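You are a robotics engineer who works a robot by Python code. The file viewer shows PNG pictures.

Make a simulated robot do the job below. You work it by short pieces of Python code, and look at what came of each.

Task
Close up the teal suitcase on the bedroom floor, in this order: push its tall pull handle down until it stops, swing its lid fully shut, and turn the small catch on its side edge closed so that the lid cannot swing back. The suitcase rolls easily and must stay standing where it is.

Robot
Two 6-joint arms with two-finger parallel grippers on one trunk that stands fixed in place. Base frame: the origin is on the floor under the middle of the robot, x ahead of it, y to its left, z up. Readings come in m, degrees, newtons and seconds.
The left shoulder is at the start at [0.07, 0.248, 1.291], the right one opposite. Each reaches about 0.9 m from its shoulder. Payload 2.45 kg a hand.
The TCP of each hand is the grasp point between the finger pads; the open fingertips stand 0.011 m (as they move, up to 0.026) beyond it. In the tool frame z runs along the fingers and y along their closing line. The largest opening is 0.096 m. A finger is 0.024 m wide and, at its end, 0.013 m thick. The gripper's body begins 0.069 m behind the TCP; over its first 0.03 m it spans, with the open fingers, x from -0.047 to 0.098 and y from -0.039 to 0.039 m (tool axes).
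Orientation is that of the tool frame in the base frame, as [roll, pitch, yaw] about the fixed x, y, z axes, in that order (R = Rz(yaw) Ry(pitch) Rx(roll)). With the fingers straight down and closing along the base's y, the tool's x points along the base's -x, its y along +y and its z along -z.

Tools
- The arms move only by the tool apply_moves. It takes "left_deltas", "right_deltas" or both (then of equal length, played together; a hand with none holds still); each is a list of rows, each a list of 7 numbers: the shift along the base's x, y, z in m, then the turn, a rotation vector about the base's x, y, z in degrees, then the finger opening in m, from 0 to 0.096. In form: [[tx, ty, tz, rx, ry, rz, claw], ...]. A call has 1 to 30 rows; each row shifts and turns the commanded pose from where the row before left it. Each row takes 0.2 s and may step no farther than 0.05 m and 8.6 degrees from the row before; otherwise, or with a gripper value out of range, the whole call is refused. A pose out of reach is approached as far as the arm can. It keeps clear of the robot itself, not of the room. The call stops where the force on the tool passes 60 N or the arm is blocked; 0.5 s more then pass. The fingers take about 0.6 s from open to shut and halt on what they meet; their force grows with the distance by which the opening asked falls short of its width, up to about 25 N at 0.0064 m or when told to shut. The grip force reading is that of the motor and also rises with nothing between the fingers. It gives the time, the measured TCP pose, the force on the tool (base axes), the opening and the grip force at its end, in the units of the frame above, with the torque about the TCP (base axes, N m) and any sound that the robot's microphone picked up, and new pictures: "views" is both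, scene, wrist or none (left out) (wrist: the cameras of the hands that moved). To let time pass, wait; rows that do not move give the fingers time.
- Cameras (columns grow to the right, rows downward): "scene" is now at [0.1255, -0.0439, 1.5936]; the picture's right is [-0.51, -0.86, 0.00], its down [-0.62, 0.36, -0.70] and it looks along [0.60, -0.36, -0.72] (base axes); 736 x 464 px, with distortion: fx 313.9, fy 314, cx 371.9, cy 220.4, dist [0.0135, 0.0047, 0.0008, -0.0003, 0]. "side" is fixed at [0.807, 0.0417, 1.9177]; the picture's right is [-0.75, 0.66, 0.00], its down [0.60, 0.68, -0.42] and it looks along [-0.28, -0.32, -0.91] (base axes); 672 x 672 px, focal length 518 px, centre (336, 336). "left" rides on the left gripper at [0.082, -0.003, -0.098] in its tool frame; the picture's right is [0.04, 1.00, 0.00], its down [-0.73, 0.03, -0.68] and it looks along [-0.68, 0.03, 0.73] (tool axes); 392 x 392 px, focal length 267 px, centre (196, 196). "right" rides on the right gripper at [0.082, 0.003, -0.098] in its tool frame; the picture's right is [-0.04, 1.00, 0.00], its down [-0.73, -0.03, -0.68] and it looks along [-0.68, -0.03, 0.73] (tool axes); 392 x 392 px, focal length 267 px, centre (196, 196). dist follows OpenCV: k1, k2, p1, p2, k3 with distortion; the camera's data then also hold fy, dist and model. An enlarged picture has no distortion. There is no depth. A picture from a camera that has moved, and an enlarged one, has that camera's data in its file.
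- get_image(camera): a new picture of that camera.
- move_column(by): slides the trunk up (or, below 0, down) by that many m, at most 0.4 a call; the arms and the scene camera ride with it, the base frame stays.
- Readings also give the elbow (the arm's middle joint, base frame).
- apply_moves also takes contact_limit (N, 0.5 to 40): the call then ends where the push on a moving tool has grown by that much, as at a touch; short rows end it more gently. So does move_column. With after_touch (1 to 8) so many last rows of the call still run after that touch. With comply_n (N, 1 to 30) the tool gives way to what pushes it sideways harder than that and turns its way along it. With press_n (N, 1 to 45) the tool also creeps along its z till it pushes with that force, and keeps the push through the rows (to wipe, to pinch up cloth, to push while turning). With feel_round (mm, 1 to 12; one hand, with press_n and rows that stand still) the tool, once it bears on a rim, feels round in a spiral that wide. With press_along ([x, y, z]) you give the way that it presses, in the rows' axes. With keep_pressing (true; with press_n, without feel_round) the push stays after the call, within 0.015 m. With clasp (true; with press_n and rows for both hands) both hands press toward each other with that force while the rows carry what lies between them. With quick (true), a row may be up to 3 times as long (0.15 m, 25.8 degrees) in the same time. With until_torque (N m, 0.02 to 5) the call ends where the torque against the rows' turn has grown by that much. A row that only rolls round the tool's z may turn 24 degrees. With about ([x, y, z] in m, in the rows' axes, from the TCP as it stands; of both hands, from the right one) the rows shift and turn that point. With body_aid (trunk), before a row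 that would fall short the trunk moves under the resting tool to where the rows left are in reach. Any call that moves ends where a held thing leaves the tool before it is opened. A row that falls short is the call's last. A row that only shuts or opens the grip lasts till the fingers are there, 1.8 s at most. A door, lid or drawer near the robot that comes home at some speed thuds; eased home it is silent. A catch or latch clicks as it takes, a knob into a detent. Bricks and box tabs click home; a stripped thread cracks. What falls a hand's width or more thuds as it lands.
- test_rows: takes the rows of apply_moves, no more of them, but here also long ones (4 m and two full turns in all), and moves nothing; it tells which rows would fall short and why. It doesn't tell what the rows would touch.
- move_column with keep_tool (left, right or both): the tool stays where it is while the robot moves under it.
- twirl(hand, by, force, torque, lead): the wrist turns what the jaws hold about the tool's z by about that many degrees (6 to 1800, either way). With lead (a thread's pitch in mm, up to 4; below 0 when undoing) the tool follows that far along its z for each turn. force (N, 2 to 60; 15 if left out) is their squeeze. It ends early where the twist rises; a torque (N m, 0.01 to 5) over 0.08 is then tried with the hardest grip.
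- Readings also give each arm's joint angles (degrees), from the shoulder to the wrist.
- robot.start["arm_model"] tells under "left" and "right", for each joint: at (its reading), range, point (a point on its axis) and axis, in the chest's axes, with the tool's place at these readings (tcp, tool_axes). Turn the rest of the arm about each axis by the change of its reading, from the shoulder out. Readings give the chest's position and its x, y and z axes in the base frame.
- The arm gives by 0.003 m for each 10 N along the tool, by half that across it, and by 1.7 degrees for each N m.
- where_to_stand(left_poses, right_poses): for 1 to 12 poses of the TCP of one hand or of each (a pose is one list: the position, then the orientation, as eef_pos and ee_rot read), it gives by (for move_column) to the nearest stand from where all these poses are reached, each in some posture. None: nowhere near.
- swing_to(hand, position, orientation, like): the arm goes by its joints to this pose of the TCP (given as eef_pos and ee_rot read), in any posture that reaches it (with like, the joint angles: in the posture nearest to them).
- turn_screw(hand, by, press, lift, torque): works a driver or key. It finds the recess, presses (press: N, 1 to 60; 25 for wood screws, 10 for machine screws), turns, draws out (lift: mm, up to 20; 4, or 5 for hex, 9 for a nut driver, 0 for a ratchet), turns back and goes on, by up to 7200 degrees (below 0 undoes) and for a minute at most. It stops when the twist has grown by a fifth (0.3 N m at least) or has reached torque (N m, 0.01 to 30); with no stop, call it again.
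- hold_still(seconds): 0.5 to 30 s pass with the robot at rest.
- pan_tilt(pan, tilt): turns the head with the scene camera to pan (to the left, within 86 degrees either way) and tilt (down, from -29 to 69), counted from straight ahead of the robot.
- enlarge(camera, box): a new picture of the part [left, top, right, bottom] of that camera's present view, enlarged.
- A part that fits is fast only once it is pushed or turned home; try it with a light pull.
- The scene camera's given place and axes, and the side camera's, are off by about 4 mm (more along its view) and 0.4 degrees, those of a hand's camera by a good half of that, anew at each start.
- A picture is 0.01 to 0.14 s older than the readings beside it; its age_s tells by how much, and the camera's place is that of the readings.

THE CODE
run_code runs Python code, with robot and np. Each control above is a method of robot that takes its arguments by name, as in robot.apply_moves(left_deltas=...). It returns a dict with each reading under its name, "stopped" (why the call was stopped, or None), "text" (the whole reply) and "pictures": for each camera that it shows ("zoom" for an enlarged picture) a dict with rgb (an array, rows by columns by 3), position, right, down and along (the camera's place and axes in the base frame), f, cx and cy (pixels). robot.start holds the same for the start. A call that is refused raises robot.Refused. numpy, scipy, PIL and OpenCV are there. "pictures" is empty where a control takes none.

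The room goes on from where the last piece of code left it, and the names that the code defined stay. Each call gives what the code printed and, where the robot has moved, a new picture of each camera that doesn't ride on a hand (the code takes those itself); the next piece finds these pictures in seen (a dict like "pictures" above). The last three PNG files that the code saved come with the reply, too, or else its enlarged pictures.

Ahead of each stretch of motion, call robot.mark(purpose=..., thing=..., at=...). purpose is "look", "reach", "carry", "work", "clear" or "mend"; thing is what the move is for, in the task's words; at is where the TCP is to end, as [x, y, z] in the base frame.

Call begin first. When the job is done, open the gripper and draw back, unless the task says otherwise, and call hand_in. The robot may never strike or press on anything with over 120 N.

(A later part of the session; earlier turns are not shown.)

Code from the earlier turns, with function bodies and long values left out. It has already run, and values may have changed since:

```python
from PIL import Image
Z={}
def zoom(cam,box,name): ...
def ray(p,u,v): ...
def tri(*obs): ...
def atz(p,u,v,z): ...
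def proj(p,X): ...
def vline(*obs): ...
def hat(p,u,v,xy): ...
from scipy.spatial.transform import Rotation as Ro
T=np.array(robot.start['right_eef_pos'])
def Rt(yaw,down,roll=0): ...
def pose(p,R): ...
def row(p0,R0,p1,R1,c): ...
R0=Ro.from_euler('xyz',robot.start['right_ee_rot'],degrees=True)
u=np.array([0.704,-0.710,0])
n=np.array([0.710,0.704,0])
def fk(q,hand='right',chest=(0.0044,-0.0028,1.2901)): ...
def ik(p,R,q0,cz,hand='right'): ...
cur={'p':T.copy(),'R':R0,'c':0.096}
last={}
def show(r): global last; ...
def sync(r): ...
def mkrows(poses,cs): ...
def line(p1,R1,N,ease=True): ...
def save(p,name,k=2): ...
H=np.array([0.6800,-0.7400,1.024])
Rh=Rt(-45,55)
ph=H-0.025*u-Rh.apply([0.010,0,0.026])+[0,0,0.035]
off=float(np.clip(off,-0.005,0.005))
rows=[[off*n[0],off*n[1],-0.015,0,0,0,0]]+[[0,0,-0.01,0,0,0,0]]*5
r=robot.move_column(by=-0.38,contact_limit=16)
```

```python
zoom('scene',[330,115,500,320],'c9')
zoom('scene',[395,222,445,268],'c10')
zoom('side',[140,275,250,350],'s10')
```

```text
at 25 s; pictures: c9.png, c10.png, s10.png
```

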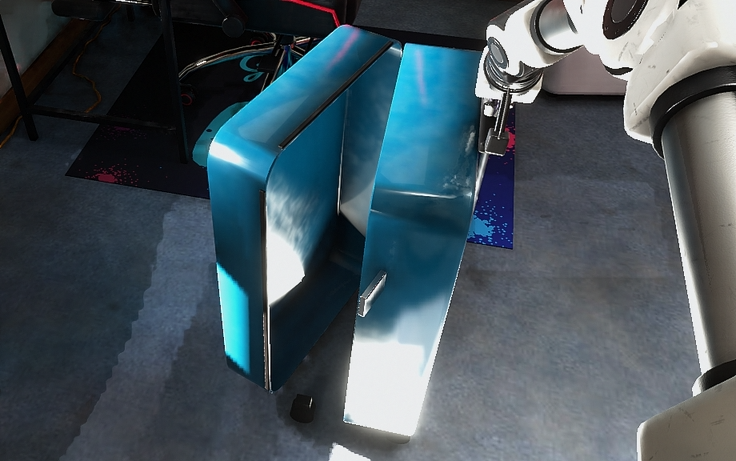

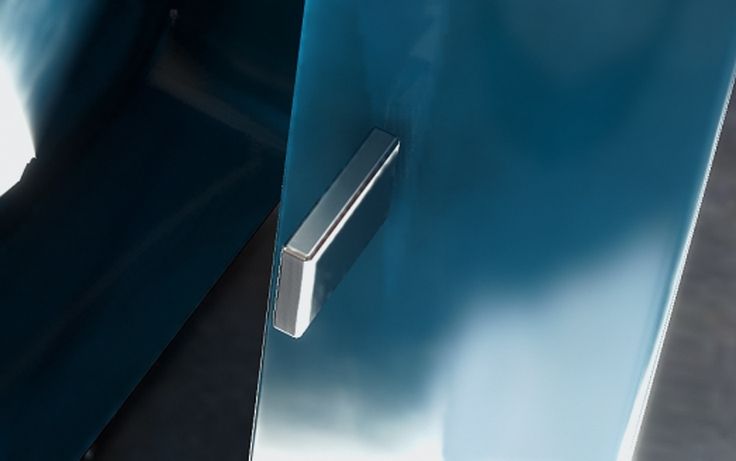

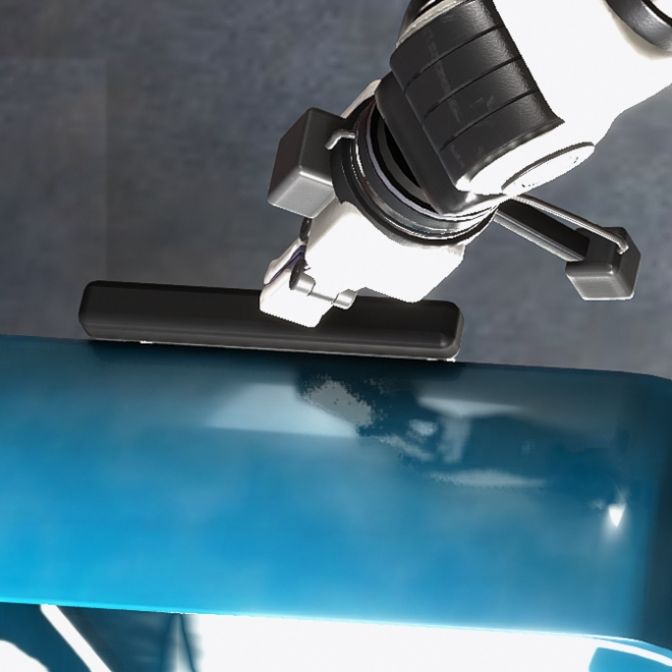

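```python
def corr(name,du=-0.0068,dv=0.003):
    p=dict(Z[name]);p['cx']=p['cx']-du*p['f'];p['cy']=p['cy']-dv*p['f'];Z[name+'k']=p
for k in ('c9','c10','c1','c2'): corr(k)
F={}
F['hinge']=tri(('s9',145,350),('c9k',403,44))
F['topstrip_near']=tri(('s9',403,471),('c9k',280,147))
F['topstrip_far']=tri(('s9',153,361),('c9k',392,43))
F['sidestrip_top']=tri(('s9',442,494),('c9k',263,191))
F['sidestrip_bot']=tri(('s9',500,592),('c9k',268,390))
F['frontbot']=tri(('s9',466,643),('c9k',227,363))
F['fronttopnear']=tri(('s9',362,557),('c9k',212,145))
F['frontfar']=tri(('s9',89,430),('c9k',342,25))
F['catchtip']=tri(('s9',542,396),('c10k',295,253))
F['catchroot']=tri(('s9',502,379),('c10k',388,133))
F['bodybotfront']=tri(('s9',528,495),('c9k',345,421))
for k,v in F.items():
    d=v[0]-F['hinge'][0];print(k,v,(d@u).round(3),(d@n).round(3))
zoom('side',[70,340,290,500],'s11')
```

```text
hinge (array([ 0.9205, -0.7625,  0.6491]), [0.0003, 0.0003]) 0.0 0.0
topstrip_near (array([ 0.7769, -0.4364,  0.6619]), [0.0005, 0.0005]) -0.333 0.128
topstrip_far (array([ 0.9198, -0.7377,  0.6588]), [0.0004, 0.0004]) -0.018 0.017
sidestrip_top (array([ 0.7584, -0.4006,  0.6131]), [0.0019, 0.0019]) -0.371 0.14
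sidestrip_bot (array([ 0.763 , -0.3998,  0.091 ]), [0.0051, 0.0051]) -0.368 0.144
frontbot (array([ 0.8499, -0.3637,  0.1036]), [0.001, 0.001]) -0.333 0.231
fronttopnear (array([ 0.87  , -0.3876,  0.6275]), [0.0101, 0.0101]) -0.302 0.228
frontfar (array([ 1.0206, -0.7115,  0.6521]), [0.0039, 0.0039]) 0.034 0.107
catchtip (array([ 0.5828, -0.4503,  0.533 ]), [0.001, 0.001]) -0.459 -0.02
catchroot (array([ 0.6068, -0.5024,  0.5338]), [0.0016, 0.0016]) -0.406 -0.04
bodybotfront (array([ 0.6339, -0.4917,  0.0895]), [0.0035, 0.0035]) -0.394 -0.013
at 25 s; pictures: s11.png
```

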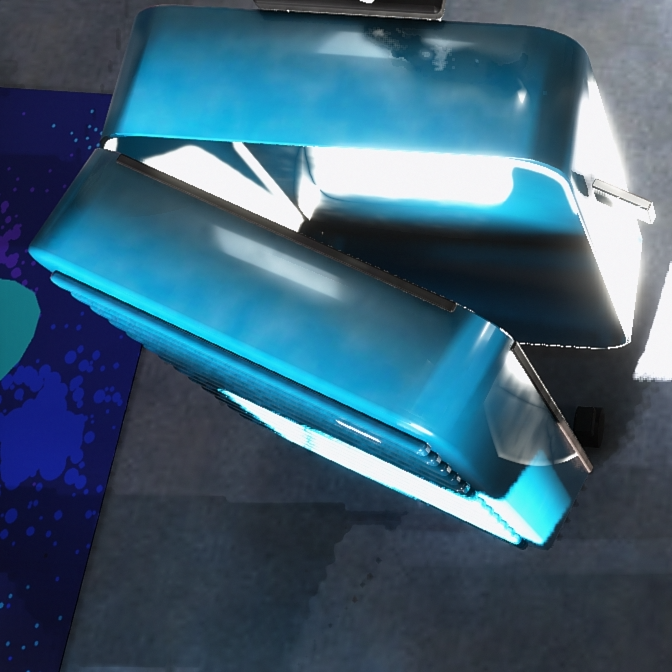

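```python
A=np.array([0.925,-0.772,0])
def lidpt(th,a_,m_,z):
    t=np.radians(th);a=np.array([np.cos(t),np.sin(t),0]);m=np.array([np.sin(t),-np.cos(t),0]);return A+a*a_+m*m_+[0,0,z]
from PIL import ImageDraw
def overlay(name,segs,out):
    im=Image.fromarray(Z[name]['rgb']).copy();d=ImageDraw.Draw(im)
    for a,b in segs: d.line([tuple(proj(name,a)),tuple(proj(name,b))],fill=(255,255,0))
    im.save(out)
def box(th,m0,m1):
    P=lambda a,m,z:lidpt(th,a,m,z);S=[]
    for z in (0.065,0.655):
        c=[P(0,m0,z),P(0.403,m0,z),P(0.403,m1,z),P(0,m1,z)];S+=[(c[i],c[(i+1)%4]) for i in range(4)]
    for a in (0,0.403):
        for m in (m0,m1): S.append((P(a,m,0.065),P(a,m,0.655)))
    return S
S=box(115.4,0.004,0.115)+box(135.8,-0.125,0)
overlay('s9',S,'o1.png');overlay('c9k',S,'o2.png')
q=last['right_joint angles']
Rl=Rt(-45,10);pl=lidpt(115.4,0.403,0.115,0.83)+0.03*n
print(pl)
for p,R in line(pl,Rl,14):
    s=ik(p,R,q,0.968);q=s[0];print(p.round(3),s)
for th in (115.4,125,135.8):
    p=lidpt(th,0.403,0.115,0.83)+0.013*n
    s=ik(p,Rl,q,0.968);q=s[0];print(p.round(3),s)
```

```text
[ 0.8773227  -0.33750834  0.83      ]
[ 0.669 -0.699  0.712] (array([111.9,  39.5,   0. ,  57.9, -56. , -18.9,  51.9]), 0.0, array([ 0.351, -0.488,  1.049]))
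[ 0.681 -0.678  0.718] (array([113.1,  37.4,   0. ,  61.4, -70. , -18.1,  67.5]), 0.0, array([ 0.357, -0.477,  1.059]))
[ 0.695 -0.654  0.726] (array([114. ,  34.6,   0. ,  64.6, -85.3, -18.6,  85.1]), 0.0, array([ 0.365, -0.463,  1.068]))
[ 0.712 -0.625  0.736] (array([114.5,  31.1,   0. ,  67.3, -98.5, -20.5, 101.2]), 0.0, array([ 0.376, -0.443,  1.076]))
[ 0.73  -0.594  0.746] (array([ 114.6,   26.9,    0. ,   69.1, -107.5,  -23.6,  113.7]), 0.0, array([ 0.388, -0.419,  1.081]))
[ 0.749 -0.56   0.757] (array([ 114.1,   22.2,    0. ,   69.8, -112.3,  -27.2,  122.3]), 0.0, array([ 0.4  , -0.391,  1.084]))
[ 0.769 -0.526  0.768] (array([ 113.2,   17.3,    0. ,   69.2, -113.9,  -31. ,  127.7]), 0.0, array([ 0.412, -0.361,  1.083]))
[ 0.789 -0.492  0.779] (array([ 111.8,   12.5,    0. ,   67.3, -113.4,  -34.6,  130.5]), 0.0, array([ 0.422, -0.33 ,  1.078]))
[ 0.808 -0.458  0.79 ] (array([ 110.1,    8.1,    0. ,   64.1, -111.5,  -38. ,  131.2]), 0.0, array([ 0.43 , -0.302,  1.069]))
[ 0.826 -0.427  0.801] (array([ 108. ,    4.2,    0. ,   59.7, -109.1,  -41.2,  130.3]), 0.0, array([ 0.436, -0.277,  1.056]))
[ 0.842 -0.398  0.81 ] (array([ 105.6,    0.9,    0. ,   54.4, -106.7,  -44. ,  128.3]), 0.0, array([ 0.44 , -0.255,  1.041]))
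[ 0.856 -0.374  0.818] (array([ 102.9,   -1.6,    0. ,   48.5, -104.4,  -46.4,  125.6]), 0.0, array([ 0.443, -0.239,  1.024]))
[ 0.868 -0.353  0.825] (array([ 100.1,   -3.6,    0. ,   42. , -102.3,  -48.4,  122.3]), 0.0, array([ 0.445, -0.226,  1.005]))
[ 0.877 -0.338  0.83 ] (array([  97.2,   -4.9,    0. ,   35.5, -100.5,  -49.8,  118.7]), 0.0, array([ 0.446, -0.217,  0.986]))
[ 0.865 -0.349  0.83 ] (array([ 100.8,   -4. ,    0. ,   44. , -105. ,  -50. ,  125.1]), 0.0, array([ 0.444, -0.223,  1.01 ]))
[ 0.797 -0.367  0.83 ] (array([ 112.3,   -3. ,    0. ,   72.2, -117.8,  -55.1,  145.3]), 0.0, array([ 0.429, -0.229,  1.084]))
[ 0.725 -0.399  0.83 ] (array([ 119.6,    0.9,    0. ,   92.6, -128.7,  -61.8,  158.5]), 0.0, array([ 0.412, -0.255,  1.129]))
at 25 s; pictures: o1.png, o2.png
```

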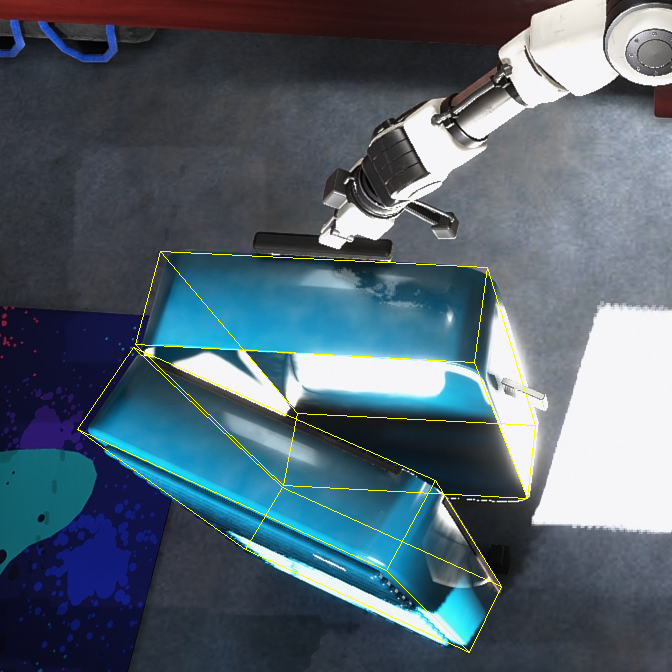

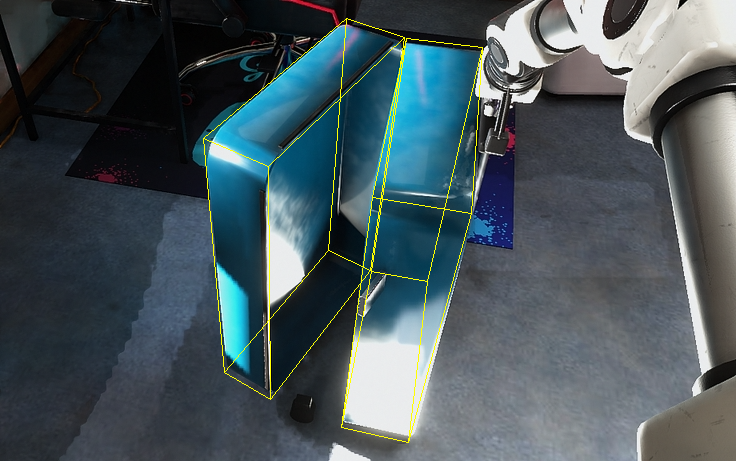

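```python
Rl=Rt(-48,14);zl=np.array([np.cos(np.radians(-48)),np.sin(np.radians(-48)),0]);nl=np.array([-zl[1],zl[0],0])
pl=lidpt(115.4,0.403,0.115,0.82)+0.034*nl+0.006*zl
print(pl,ik(pl,Rl,q,0.968))
N=17;s=np.arange(1,N+1)/N;s=0.5*s+0.25*(1-np.cos(np.pi*s))
P0=cur['p'];P1=P0+[0,0,0.10];P2=0.5*(P0+pl);P2[2]=0.82;P3=pl
rv=(Rl*cur['R'].inv()).as_rotvec()
poses=[((1-t)**3*P0+3*t*(1-t)**2*P1+3*t*t*(1-t)*P2+t**3*P3,Ro.from_rotvec(rv*(1.5*t*t-0.5*t**3))*cur['R']) for t in s]
rows=mkrows(poses,[0]*N);print(np.array(rows)[:3].round(4),max(np.linalg.norm(x[:3]) for x in rows))
t=robot.test_rows(right_deltas=rows)['text'];print(t)
if 'every row is in reach' in t:
    robot.mark(purpose='reach',thing='suitcase lid',at=[float(pl[0]),float(pl[1]),0.56])
    r=robot.apply_moves(right_deltas=rows,views='wrist');show(r);sync(r)
    zoom('side',[60,250,340,530],'s12')
```

```text
[ 0.88530441 -0.34033676  0.82      ] (array([ 86.3,  -4.8,   0. ,  10.4, -83.3, -51. ,  96.8]), 0.0034, array([ 0.442, -0.218,  0.915]))
[[ 4.000e-04  6.000e-04  9.800e-03 -4.930e-02 -4.700e-02 -4.900e-03
   0.000e+00]
 [ 1.500e-03  2.500e-03  1.140e-02 -1.964e-01 -1.872e-01 -1.930e-02
   0.000e+00]
 [ 3.200e-03  5.400e-03  1.250e-02 -4.198e-01 -4.003e-01 -4.130e-02
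   0.000e+00]] 0.041780426993018115
every row is in reach
stopped None | time 28.9 | right_eef_pos [0.8893, -0.339, 0.8183] | right_ee_rot [-179.0, 75.6, 132.9] | right_force [0.3, -0.4, -0.5] | right_wrist_torque [0.0, 0.0, -0.01] | right_grip_width 0.0 | right_joint angles [86.6, -4.9, 0.0, 10.0, -82.7, -51.4, 95.9] | right_elbow [0.4441, -0.2128, 0.9174] | chest position [0.004, -0.0005, 0.969] | 
  > right joints allow a turn about the tool's z of: [80.0, -270.0]
at 29 s; pictures: scene, side, s12.png
```

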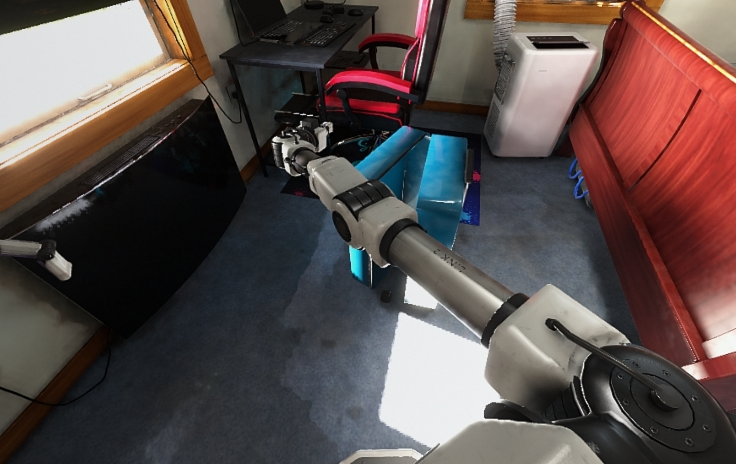

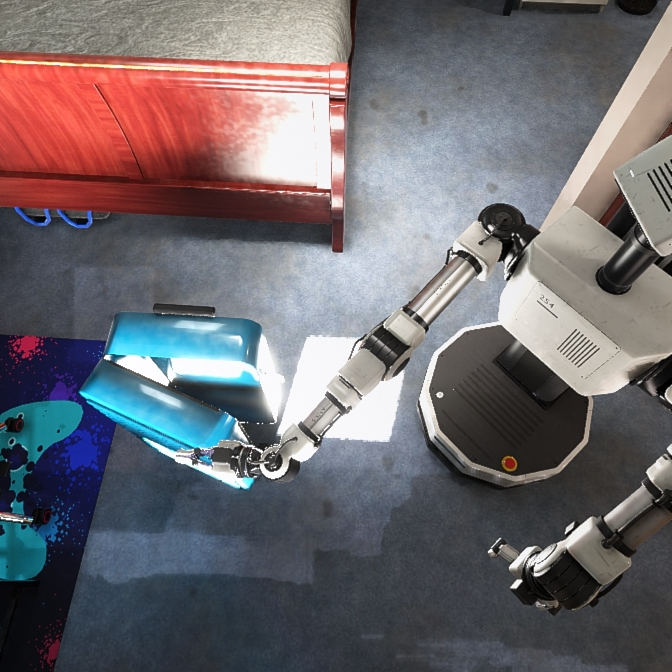

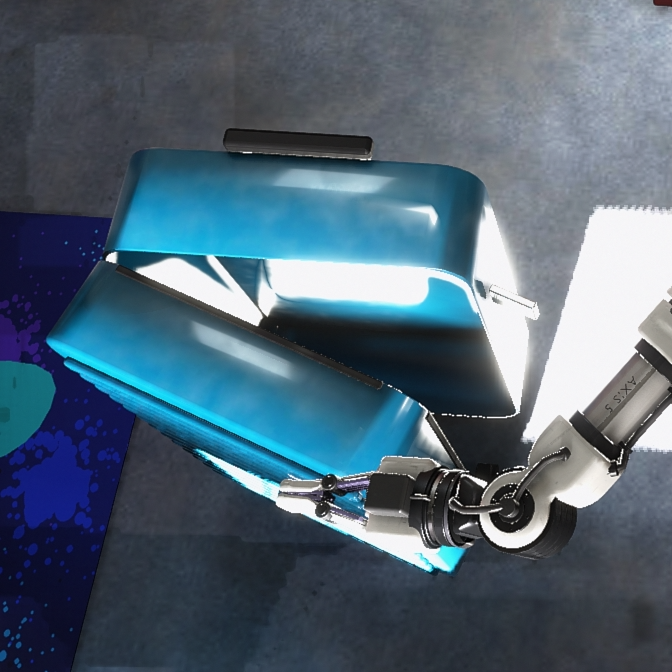

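```python
print('dresser',atz('S',535,266,0),atz('S',604,367,0))
r=robot.move_column(by=-0.28);show(r);sync(r)
save(robot.get_image(camera='right')['pictures']['right'],'r5')
zoom('side',[60,250,340,530],'s13')
```

```text
dresser [-0.6561 -0.3158  0.    ] [-0.4943  0.1706  0.    ]
stopped None | time 32.7 | right_eef_pos [0.8877, -0.3389, 0.5402] | right_ee_rot [-179.0, 75.8, 133.0] | right_force [0.4, -0.4, -0.7] | right_wrist_torque [0.01, -0.01, 0.04] | right_grip_width 0.0 | right_joint angles [86.7, -4.8, 0.0, 10.4, -83.0, -51.2, 96.3] | right_elbow [0.4431, -0.2182, 0.6386] | chest position [0.0035, 0.0002, 0.6904] |
at 33 s; pictures: scene, side, r5.png, s13.png
```

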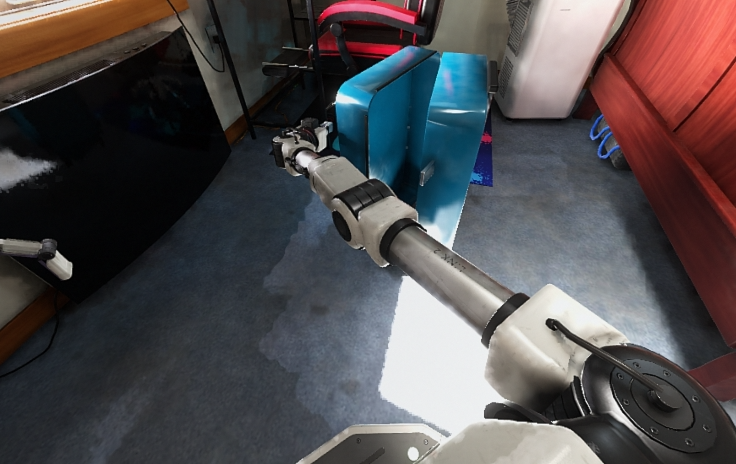

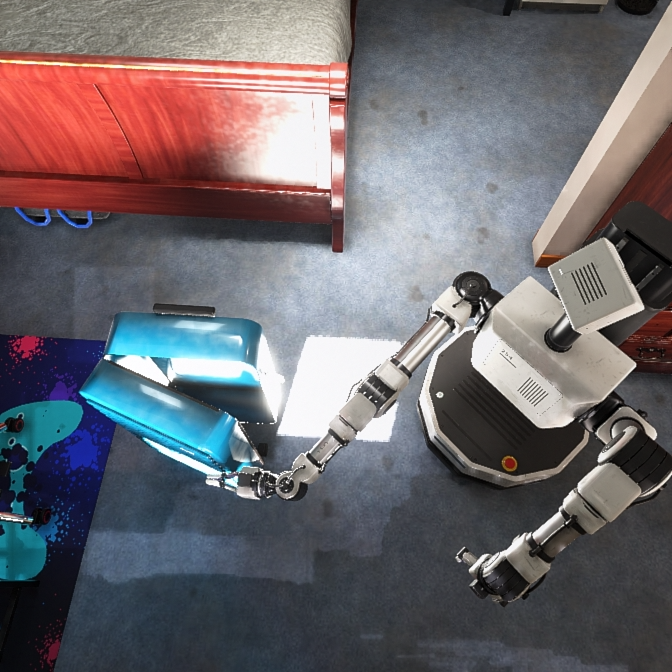

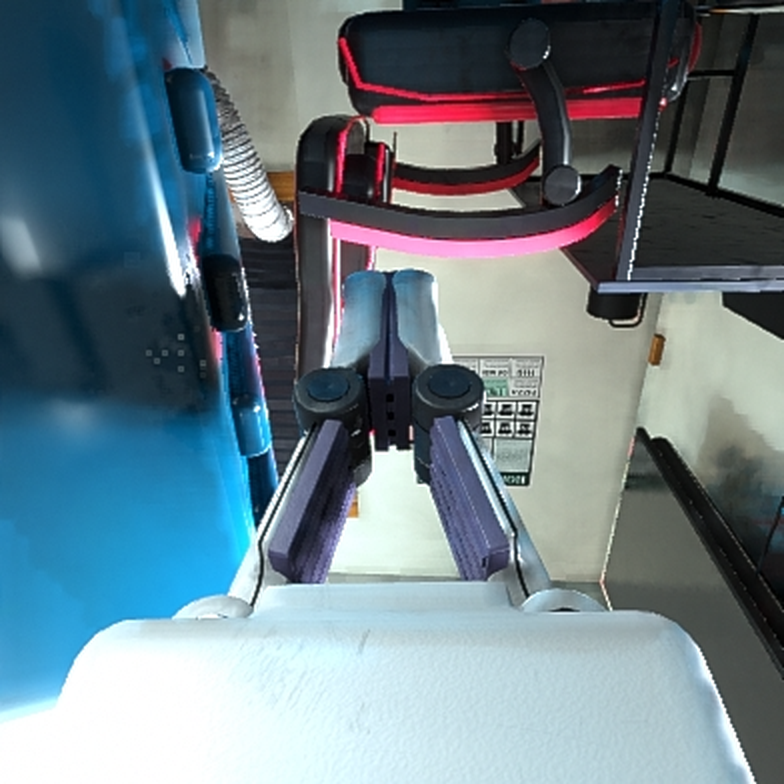

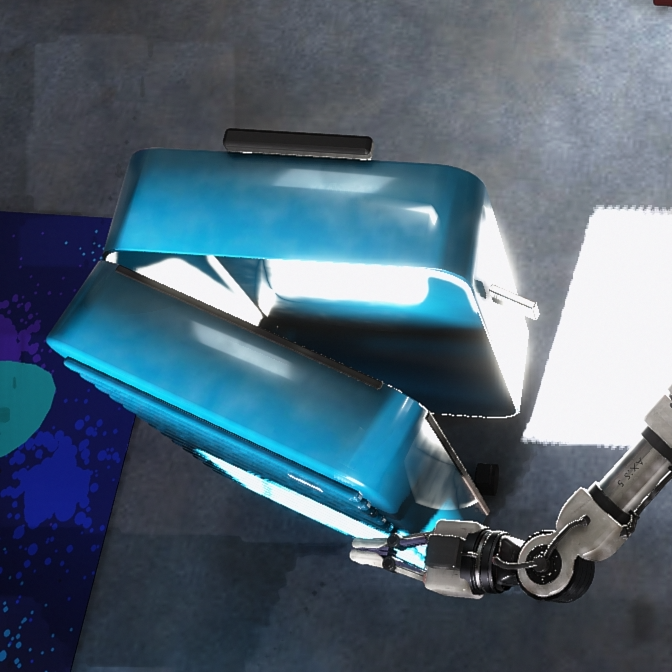

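```python
def lp(th,gap=0.013): return lidpt(th,0.403,0.115,0.54)+gap*nl+0.008*zl
Rl2=Rt(-49,14)
poses=[(0.5*(cur['p']+lp(115.4)),Rl),(lp(115.4),Rl)]+[(lp(th),Rl2) for th in np.linspace(116.8,122.4,5)]
rows=mkrows(poses,[0]*len(poses));print(np.array(rows).round(4))
robot.mark(purpose='work',thing='suitcase lid',at=list(map(float,lp(135.8))))
r=robot.apply_moves(right_deltas=rows,contact_limit=8,views='wrist');show(r);sync(r)
save(r['pictures']['right'],'r6')
zoom('side',[60,250,340,530],'s14')
def diff(a,b,out):
    ga=Z[a]['rgb'].mean(2);gb=Z[b]['rgb'].mean(2);Image.fromarray(np.dstack([ga,gb,gb]).astype('uint8')).save(out)
diff('s13','s14','d.png')
```

```text
[[-8.300e-03 -8.500e-03 -1.000e-04  1.710e-02 -3.147e-01 -3.010e-02
   0.000e+00]
 [-8.300e-03 -8.500e-03 -1.000e-04  0.000e+00  0.000e+00  0.000e+00
   0.000e+00]
 [-1.010e-02 -1.800e-03  0.000e+00 -0.000e+00  0.000e+00 -1.000e+00
   0.000e+00]
 [-1.000e-02 -2.100e-03  0.000e+00  0.000e+00  0.000e+00  0.000e+00
   0.000e+00]
 [-1.000e-02 -2.300e-03  0.000e+00  0.000e+00  0.000e+00  0.000e+00
   0.000e+00]
 [-9.900e-03 -2.500e-03  0.000e+00  0.000e+00  0.000e+00  0.000e+00
   0.000e+00]
 [-9.900e-03 -2.800e-03  0.000e+00  0.000e+00  0.000e+00  0.000e+00
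   0.000e+00]]
stopped None | time 36.7 | right_eef_pos [0.8195, -0.3697, 0.5403] | right_ee_rot [179.0, 76.1, 130.3] | right_force [0.6, 0.1, -0.1] | right_wrist_torque [0.0, 0.01, 0.05] | right_grip_width 0.0 | right_joint angles [109.0, -3.1, 0.0, 62.1, -106.8, -52.3, 134.9] | right_elbow [0.432, -0.2296, 0.7833] | chest position [0.0034, 0.0001, 0.6907] | 
  > right joints allow a turn about the tool's z of: [30.0, -300.0]
at 37 s; pictures: scene, side, r6.png, s14.png, d.png
```

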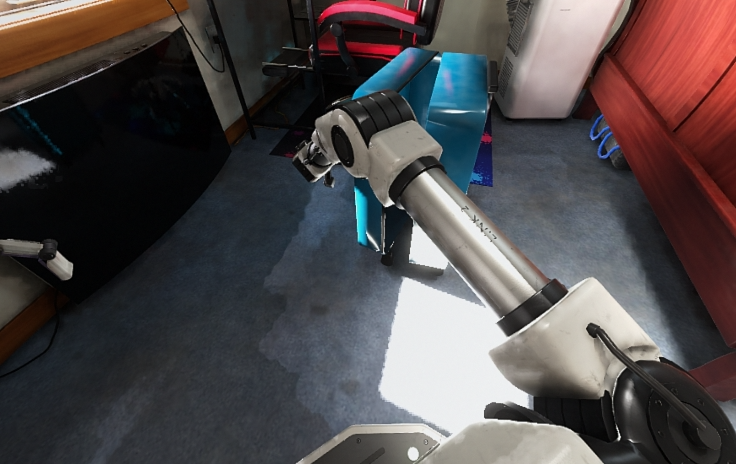

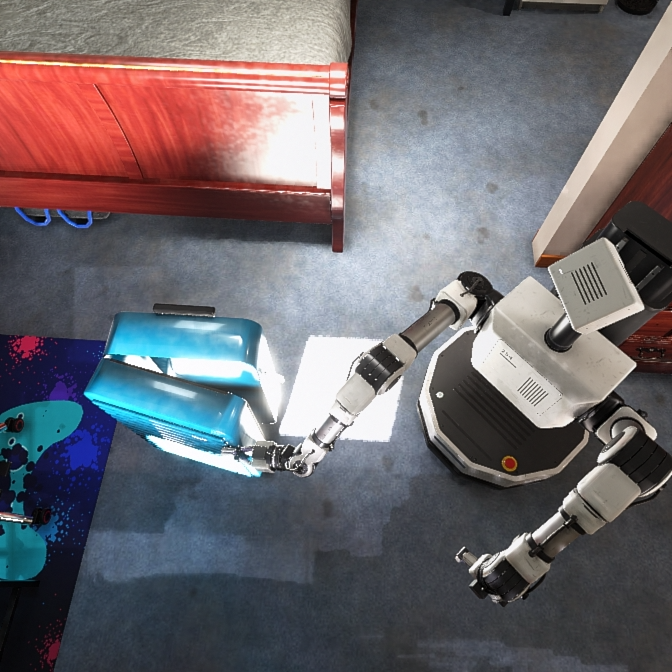

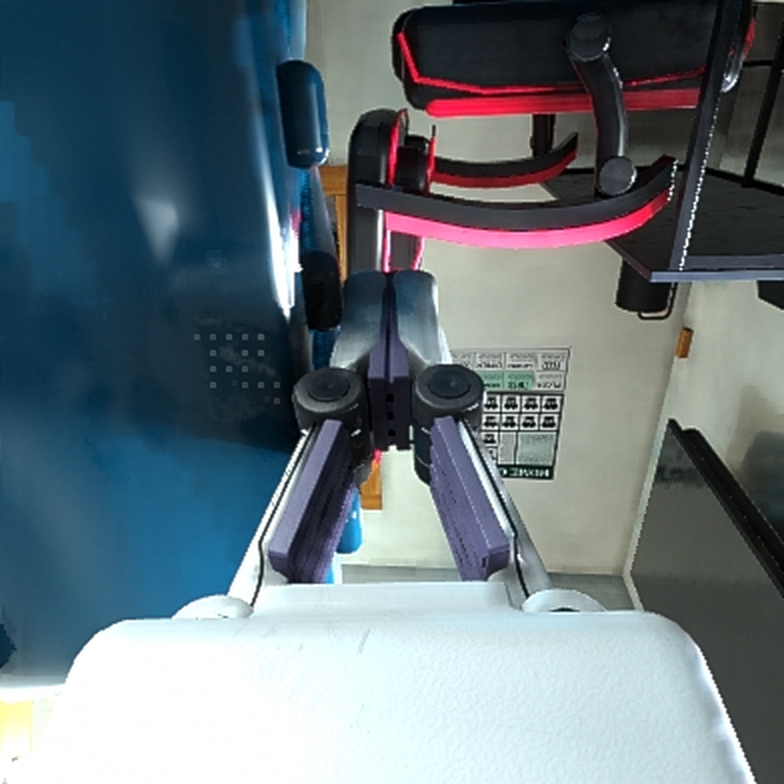

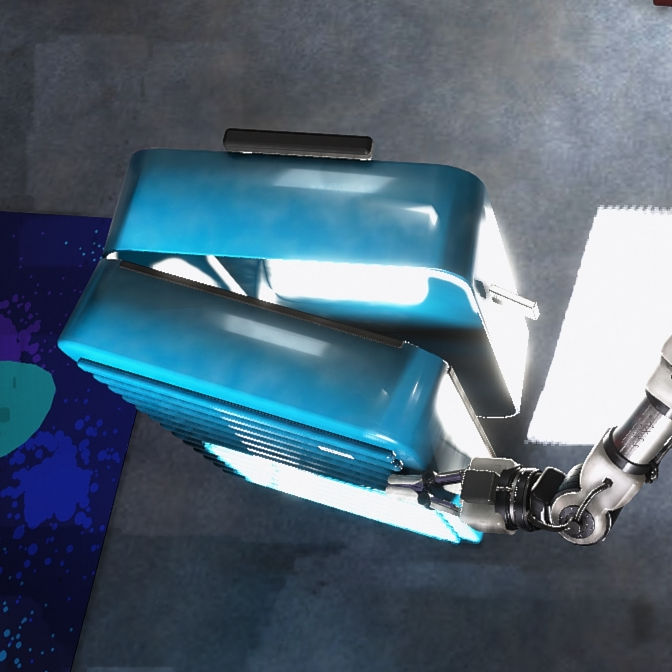

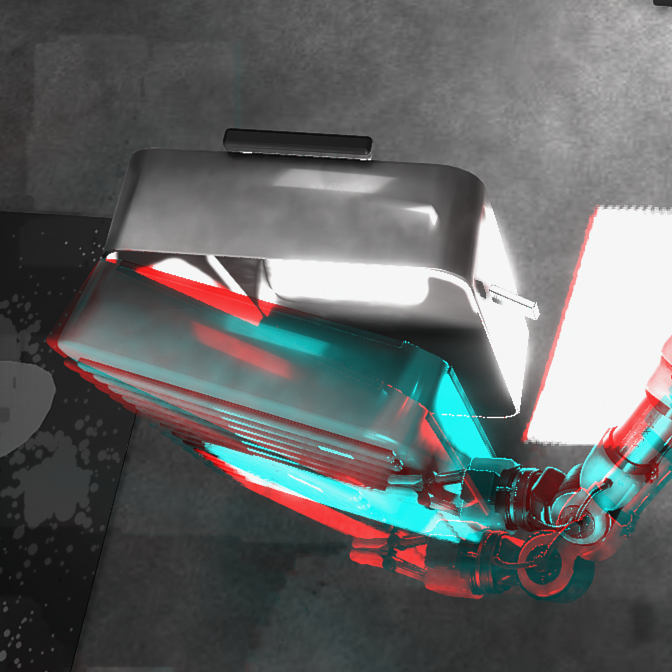

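```python
def ang(name,a,b,z=0.658):
    d=atz(name,*b,z)-atz(name,*a,z);return np.degrees(np.arctan2(d[1],d[0]))
a0=ang('s13',(120,265),(383,384));a1=ang('s14',(123,260),(405,342));ab=ang('s14',(110,250),(430,268));print(a0,a1,ab)
left=ab-a1;print('left',left)
thend=min(122.4+left-0.5,135.3)
ths=np.linspace(122.4,thend,10)[1:]
poses=[(lp(th),Rt(-49+3*(i+1)/9,14)) for i,th in enumerate(ths)]
rows=mkrows(poses,[0]*len(poses));t=robot.test_rows(right_deltas=rows)['text'];print(thend,t,ik(*poses[-1],last['right_joint angles'],0.69))
if 'every row is in reach' in t:
    r=robot.apply_moves(right_deltas=rows,contact_limit=4,views='wrist');show(r);sync(r)
    save(r['pictures']['right'],'r7')
    zoom('side',[60,250,340,530],'s15');diff('s13','s15','d.png');zoom('side',[180,310,300,430],'s16')
```

```text
114.79213940094277 122.36108222011045 135.47992948912736
left 13.11884726901691
135.01884726901693 every row is in reach (array([ 118.5,    1.3,    0. ,   88.7, -124.9,  -56.8,  154.7]), 0.0, array([ 0.415, -0.258,  0.844]))
stopped None | time 40.9 | right_eef_pos [0.7361, -0.401, 0.5409] | right_ee_rot [179.6, 76.0, 133.3] | right_force [-0.3, 0.1, -0.5] | right_wrist_torque [0.01, 0.01, 0.02] | right_grip_width 0.0 | right_joint angles [119.4, 1.2, 0.0, 89.3, -124.5, -57.1, 154.7] | right_elbow [0.4144, -0.2541, 0.8483] | chest position [0.0032, 0.0, 0.6907] | 
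  > right joints allow a turn about the tool's z of: [10.0, -320.0]
at 41 s; pictures: scene, side, s15.png, d.png, s16.png
```

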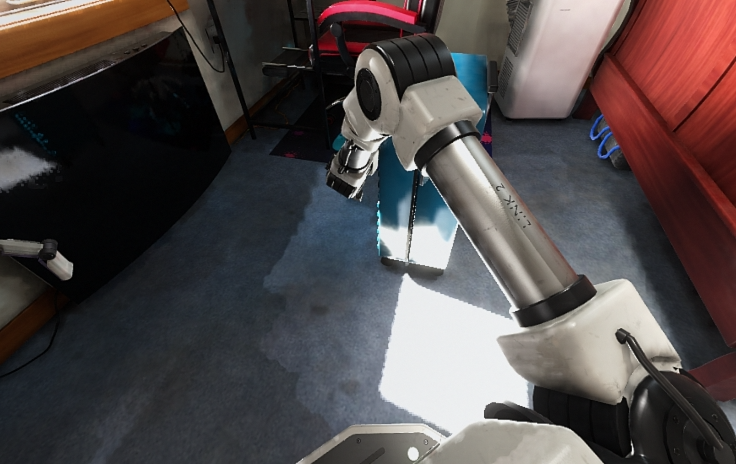

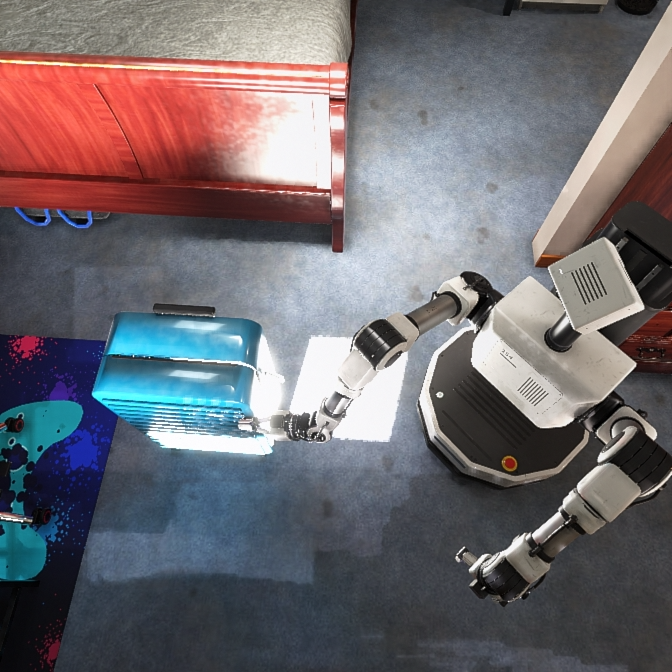

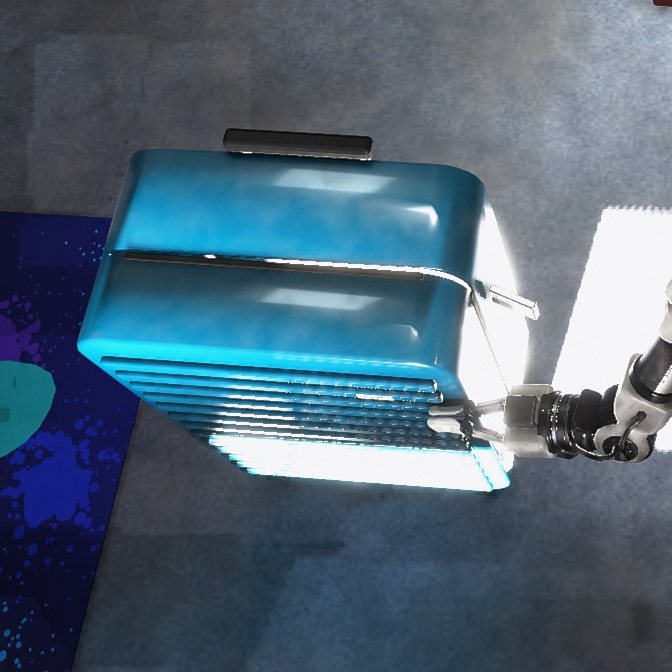

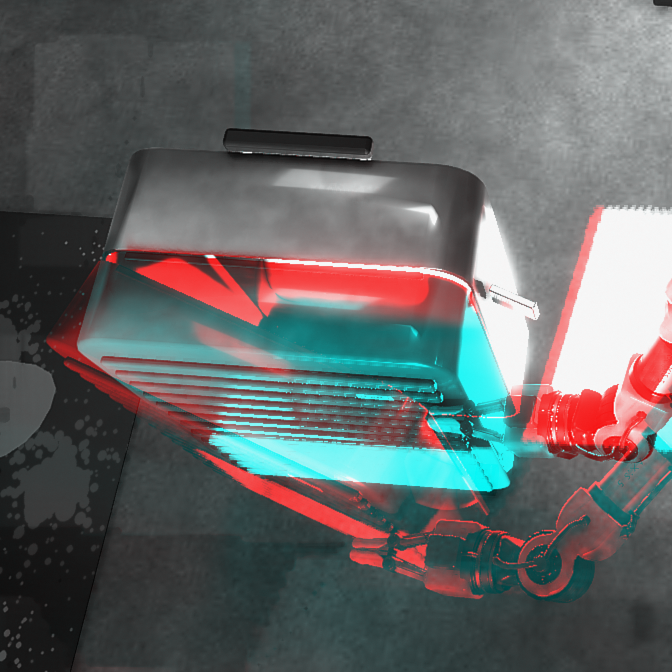

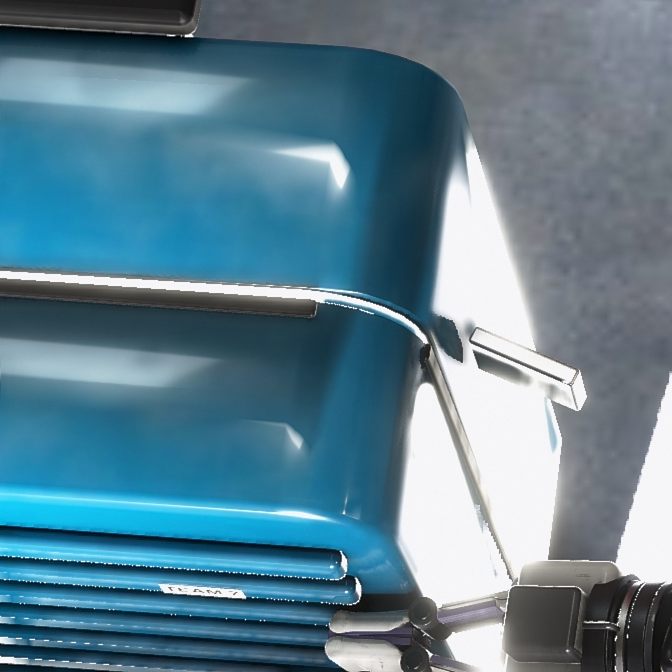

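```python
d=lp(136.2)-lp(135.0);d=d/np.linalg.norm(d)*0.002
r=robot.apply_moves(right_deltas=[[d[0],d[1],0,0,0,0,0]]*4,contact_limit=5,views='wrist');show(r);sync(r)
save(r['pictures']['right'],'r8')
zoom('side',[180,310,300,430],'s17');diff('s16','s17','d.png');zoom('scene',[370,160,470,285],'c17')
```

```text
stopped None | time 42.1 | right_eef_pos [0.7279, -0.4065, 0.5418] | right_ee_rot [180.0, 76.1, 133.4] | right_force [1.1, 2.5, -0.2] | right_wrist_torque [0.06, -0.01, 0.06] | right_grip_width 0.0 | right_joint angles [120.1, 1.8, 0.0, 91.4, -125.8, -57.9, 156.0] | right_elbow [0.4099, -0.2609, 0.8542] | chest position [0.0032, 0.0001, 0.6907] | 
  > right joints allow a turn about the tool's z of: [10.0, -320.0]
at 42 s; pictures: scene, side, s17.png, d.png, c17.png
```

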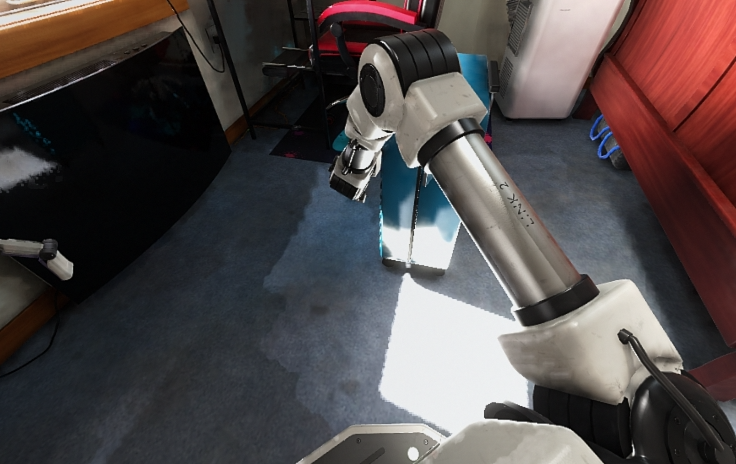

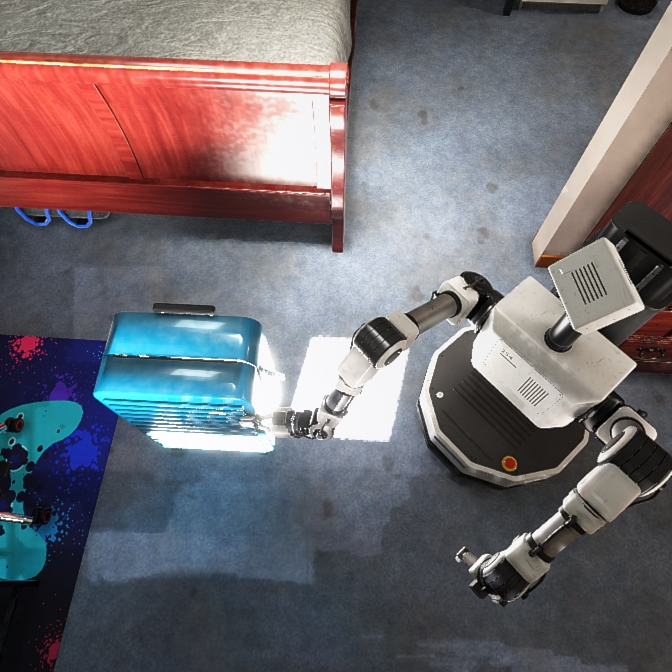

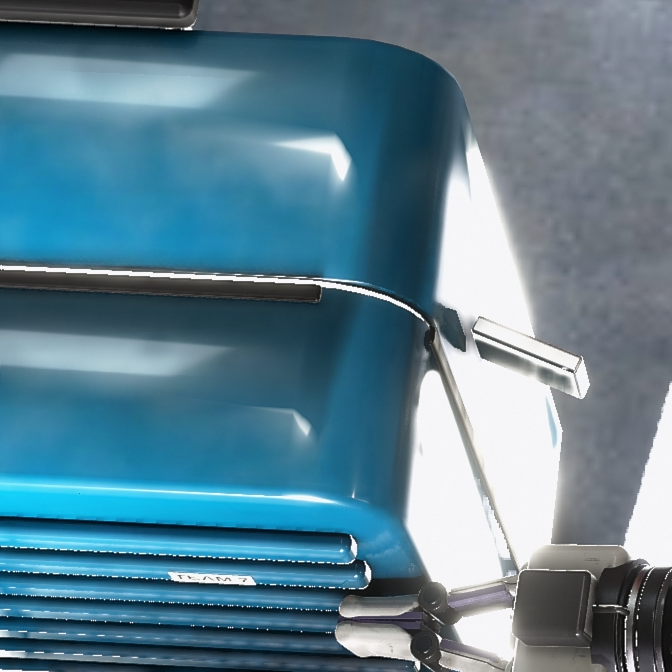

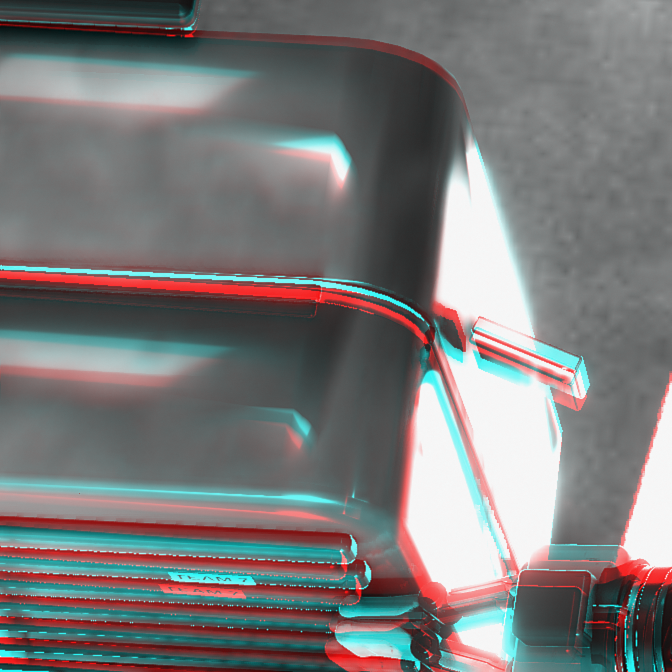

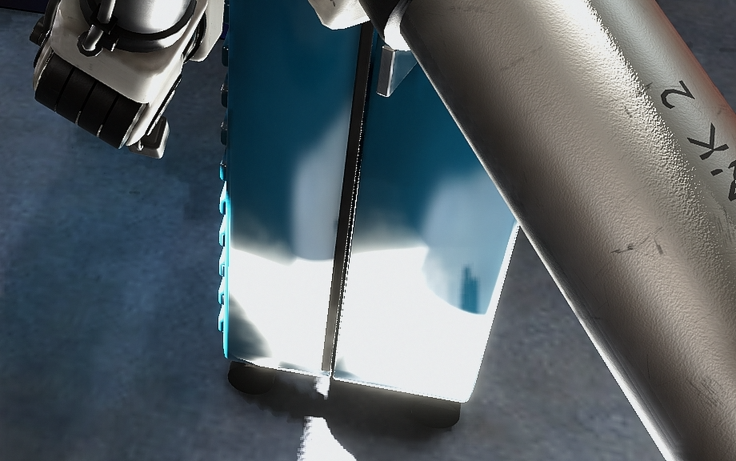

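```python
zoom('side',[95,310,275,400],'s18')
tip=atz('s17',577,363,0.533);root=atz('s17',476,324,0.533);print(tip,root,np.linalg.norm(tip-root),np.degrees(np.arctan2(*(tip-root)[1::-1])))
print('seam',ang('s17',(0,263),(320,277)),ang('s17',(0,287),(320,302)))
q0=last['right_joint angles']
for yaw in (-50,-45,-30,-20):
  for dn in (14,30,45,55):
    R=Rt(yaw,dn);out=[]
    q=q0
    ft=np.array([0.555,-0.47,0.517]);p=ft-R.apply([0,0,0.026])
    for pp,RR in line(p,R,8): s=ik(pp,RR,q,0.69);q=s[0]
    ft=np.array([0.625,-0.47,0.517]);s2=ik(ft-R.apply([0,0,0.026]),R,q,0.69)
    print(yaw,dn,s[0],s[1],s2[0],s2[1])
```

```text
[ 0.577 -0.452  0.533] [ 0.6027 -0.5027  0.533 ] 0.05684171003761239 116.8806030272267
seam 136.23140188956657 136.04748543968026
-50 14 [ 127.1   13.8    0.   127.8 -139.8  -81.   172. ] 0.0501 [ 124.     9.9    0.   114.2 -135.7  -72.7  169. ] 0.0
-50 30 [ 136.5   18.2    0.   127.1 -135.3  -62.5  162.8] 0.0 [ 132.3   13.6    0.   113.  -128.5  -53.3  156.5] 0.0
-50 45 [ 143.5   23.6    0.   122.1 -120.8  -45.8  142.3] 0.0 [ 137.3   17.7    0.   107.5 -109.7  -38.   133.5] 0.0
-50 55 [ 146.1   26.8    0.   116.8 -102.9  -38.5  121.9] 0.0 [138.6  20.3   0.  101.8 -87.1 -32.8 108.9] 0.0
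-45 14 [ 127.1   18.3    0.   130.2 -148.4  -84.9  172. ] 0.018 [ 124.8   13.4    0.   116.7 -143.7  -74.2  169.1] 0.0
-45 30 [ 137.5   22.6    0.   129.1 -142.4  -63.9  160.5] 0.0 [ 133.3   16.8    0.   115.3 -136.2  -53.6  156.8] 0.0
-45 45 [ 144.8   27.2    0.   123.7 -126.4  -45.8  140.1] 0.0 [ 138.4   20.3    0.   109.4 -116.4  -36.8  133.5] 0.0
-45 55 [ 147.3   29.5    0.   118.  -107.1  -37.7  119.3] 0.0 [139.6  22.2   0.  103.3 -91.4 -30.8 107.2] 0.0
-30 14 [ 129.2   29.2    0.   133.3 -164.   -86.6  162.9] 0.0987 [ 127.2   24.5    0.   121.2 -164.   -75.5  163.9] 0.0436
-30 30 [ 142.1   39.8    0.   132.7 -161.   -63.8  145.7] 0.0 [ 136.7   28.8    0.   119.6 -157.3  -52.7  151.9] 0.0
-30 45 [ 149.3   39.9    0.   126.4 -138.6  -44.4  126.7] 0.0 [ 141.6   29.3    0.   112.8 -133.4  -32.8  129.1] 0.0
-30 55 [ 151.1   38.7    0.   120.1 -115.4  -35.4  106.1] 0.0 [ 142.4   28.8    0.   106.  -101.5  -25.3   98.4] 0.0
-20 14 [ 132.5   31.8    0.   133.7 -164.   -81.1  156.2] 0.2659 [ 129.5   26.1    0.   121.5 -164.   -70.9  158.9] 0.2106
-20 30 [ 148.6   52.7    0.   132.2 -164.   -55.4  127.4] 0.0519 [ 139.7   36.1    0.   119.7 -164.   -46.8  143.3] 0.0504
-20 45 [ 153.2   49.8    0.   126.5 -141.4  -41.3  111.7] 0.0 [ 143.7   35.8    0.   113.3 -141.1  -28.6  122. ] 0.0
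-20 55 [ 153.7   45.4    0.   120.2 -116.2  -33.3   92.3] 0.0 [ 143.9   33.5    0.   106.4 -103.3  -21.4   87.4] 0.0
at 42 s; pictures: s18.png
```

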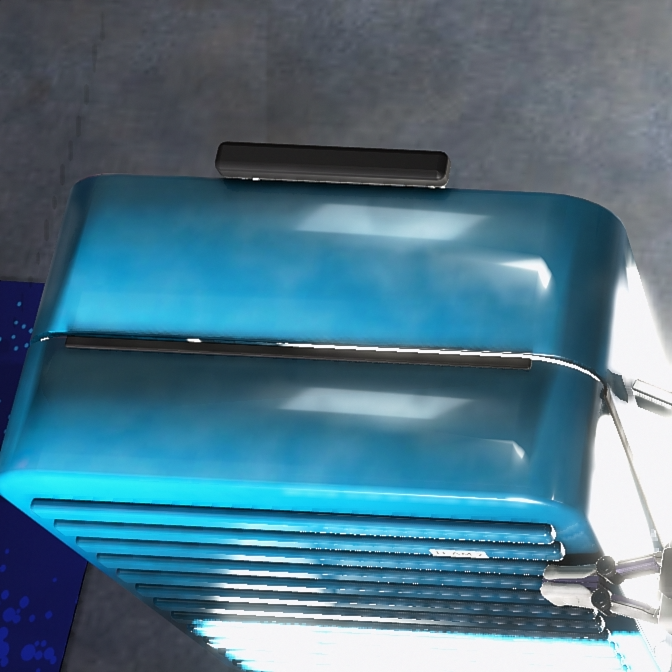

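```python
from scipy.interpolate import CubicSpline
uu=np.array([np.cos(np.radians(-43.9)),np.sin(np.radians(-43.9)),0]);nn=np.array([-uu[1],uu[0],0])
Pv=np.array([0.6027,-0.5030,0.517])
cc=np.array([-0.009,0.011,0.024])
def cpt(phi,rad,off):
    t=np.radians(phi);a=np.cos(t)*nn-np.sin(t)*uu;b=-np.sin(t)*nn-np.cos(t)*uu;return Pv+rad*a+off*b
Rc=Rt(-37,35)
c0=cur['p']+cur['R'].apply(cc);print((c0-Pv)@uu,(c0-Pv)@nn,c0[2])
L=lambda a,b,z=0:Pv+a*uu+b*nn+[0,0,z]
ce=cpt(70.5,0.046,0.018);print((ce-Pv)@uu,(ce-Pv)@nn)
W=np.array([c0,c0+0.010*nn-0.006*uu,c0+0.013*nn-0.04*uu,L(-0.055,0.135,0.012),L(-0.088,0.06,0.004),L(-0.084,0.012),ce])
sl=np.r_[0,np.cumsum(np.linalg.norm(np.diff(W,axis=0),axis=1))];sp=CubicSpline(sl/sl[-1],W,bc_type='natural')
N=16;s=np.arange(1,N+1)/N;s=0.3*s+0.35*(1-np.cos(np.pi*s))
rv=(Rc*cur['R'].inv()).as_rotvec();poses=[]
for t in s:
    w=np.clip((t-0.08)/0.87,0,1);R=Ro.from_rotvec(rv*w)*cur['R'];c=sp(t);poses.append((c-R.apply(cc),R));print(((c-Pv)@uu).round(3),((c-Pv)@nn).round(3),end='; ')
rows=mkrows(poses,[0]*N);t=robot.test_rows(right_deltas=rows)['text'];print(t)
if 'every row is in reach' in t:
    robot.mark(purpose='reach',thing='catch',at=list(map(float,poses[-1][0])))
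    r=robot.apply_moves(right_deltas=rows,views='wrist');show(r);sync(r);print(poses[-1][0])
    save(r['pictures']['right'],'r9')
    zoom('side',[180,310,300,430],'s19');diff('s17','s19','d.png')
```

```text
0.0492488787031516 0.1661355849936671 0.5447709753147493
-0.04937003205644808 -0.0016124313149057273
0.046 0.173; 0.038 0.18; 0.023 0.182; 0.003 0.177; -0.018 0.168; -0.036 0.155; -0.053 0.138; -0.066 0.118; -0.077 0.096; -0.085 0.072; -0.09 0.046; -0.09 0.024; -0.082 0.01; -0.069 0.003; -0.058 0.0; -0.049 -0.002; every row is in reach
stopped None | time 46.0 | right_eef_pos [0.5392, -0.4636, 0.521] | right_ee_rot [179.9, 54.9, 143.5] | right_force [-0.9, 0.4, -0.2] | right_wrist_torque [0.03, -0.01, 0.0] | right_grip_width 0.0 | right_joint angles [142.0, 34.4, 0.0, 129.5, -149.8, -58.5, 147.6] | right_elbow [0.2869, -0.4596, 0.9185] | chest position [0.0023, 0.0003, 0.6889] | 
  > right joints allow a turn about the tool's z of: [20.0, -320.0]
[ 0.53956474 -0.4637754   0.52339347]
at 46 s; pictures: scene, side, r9.png, s19.png, d.png
```

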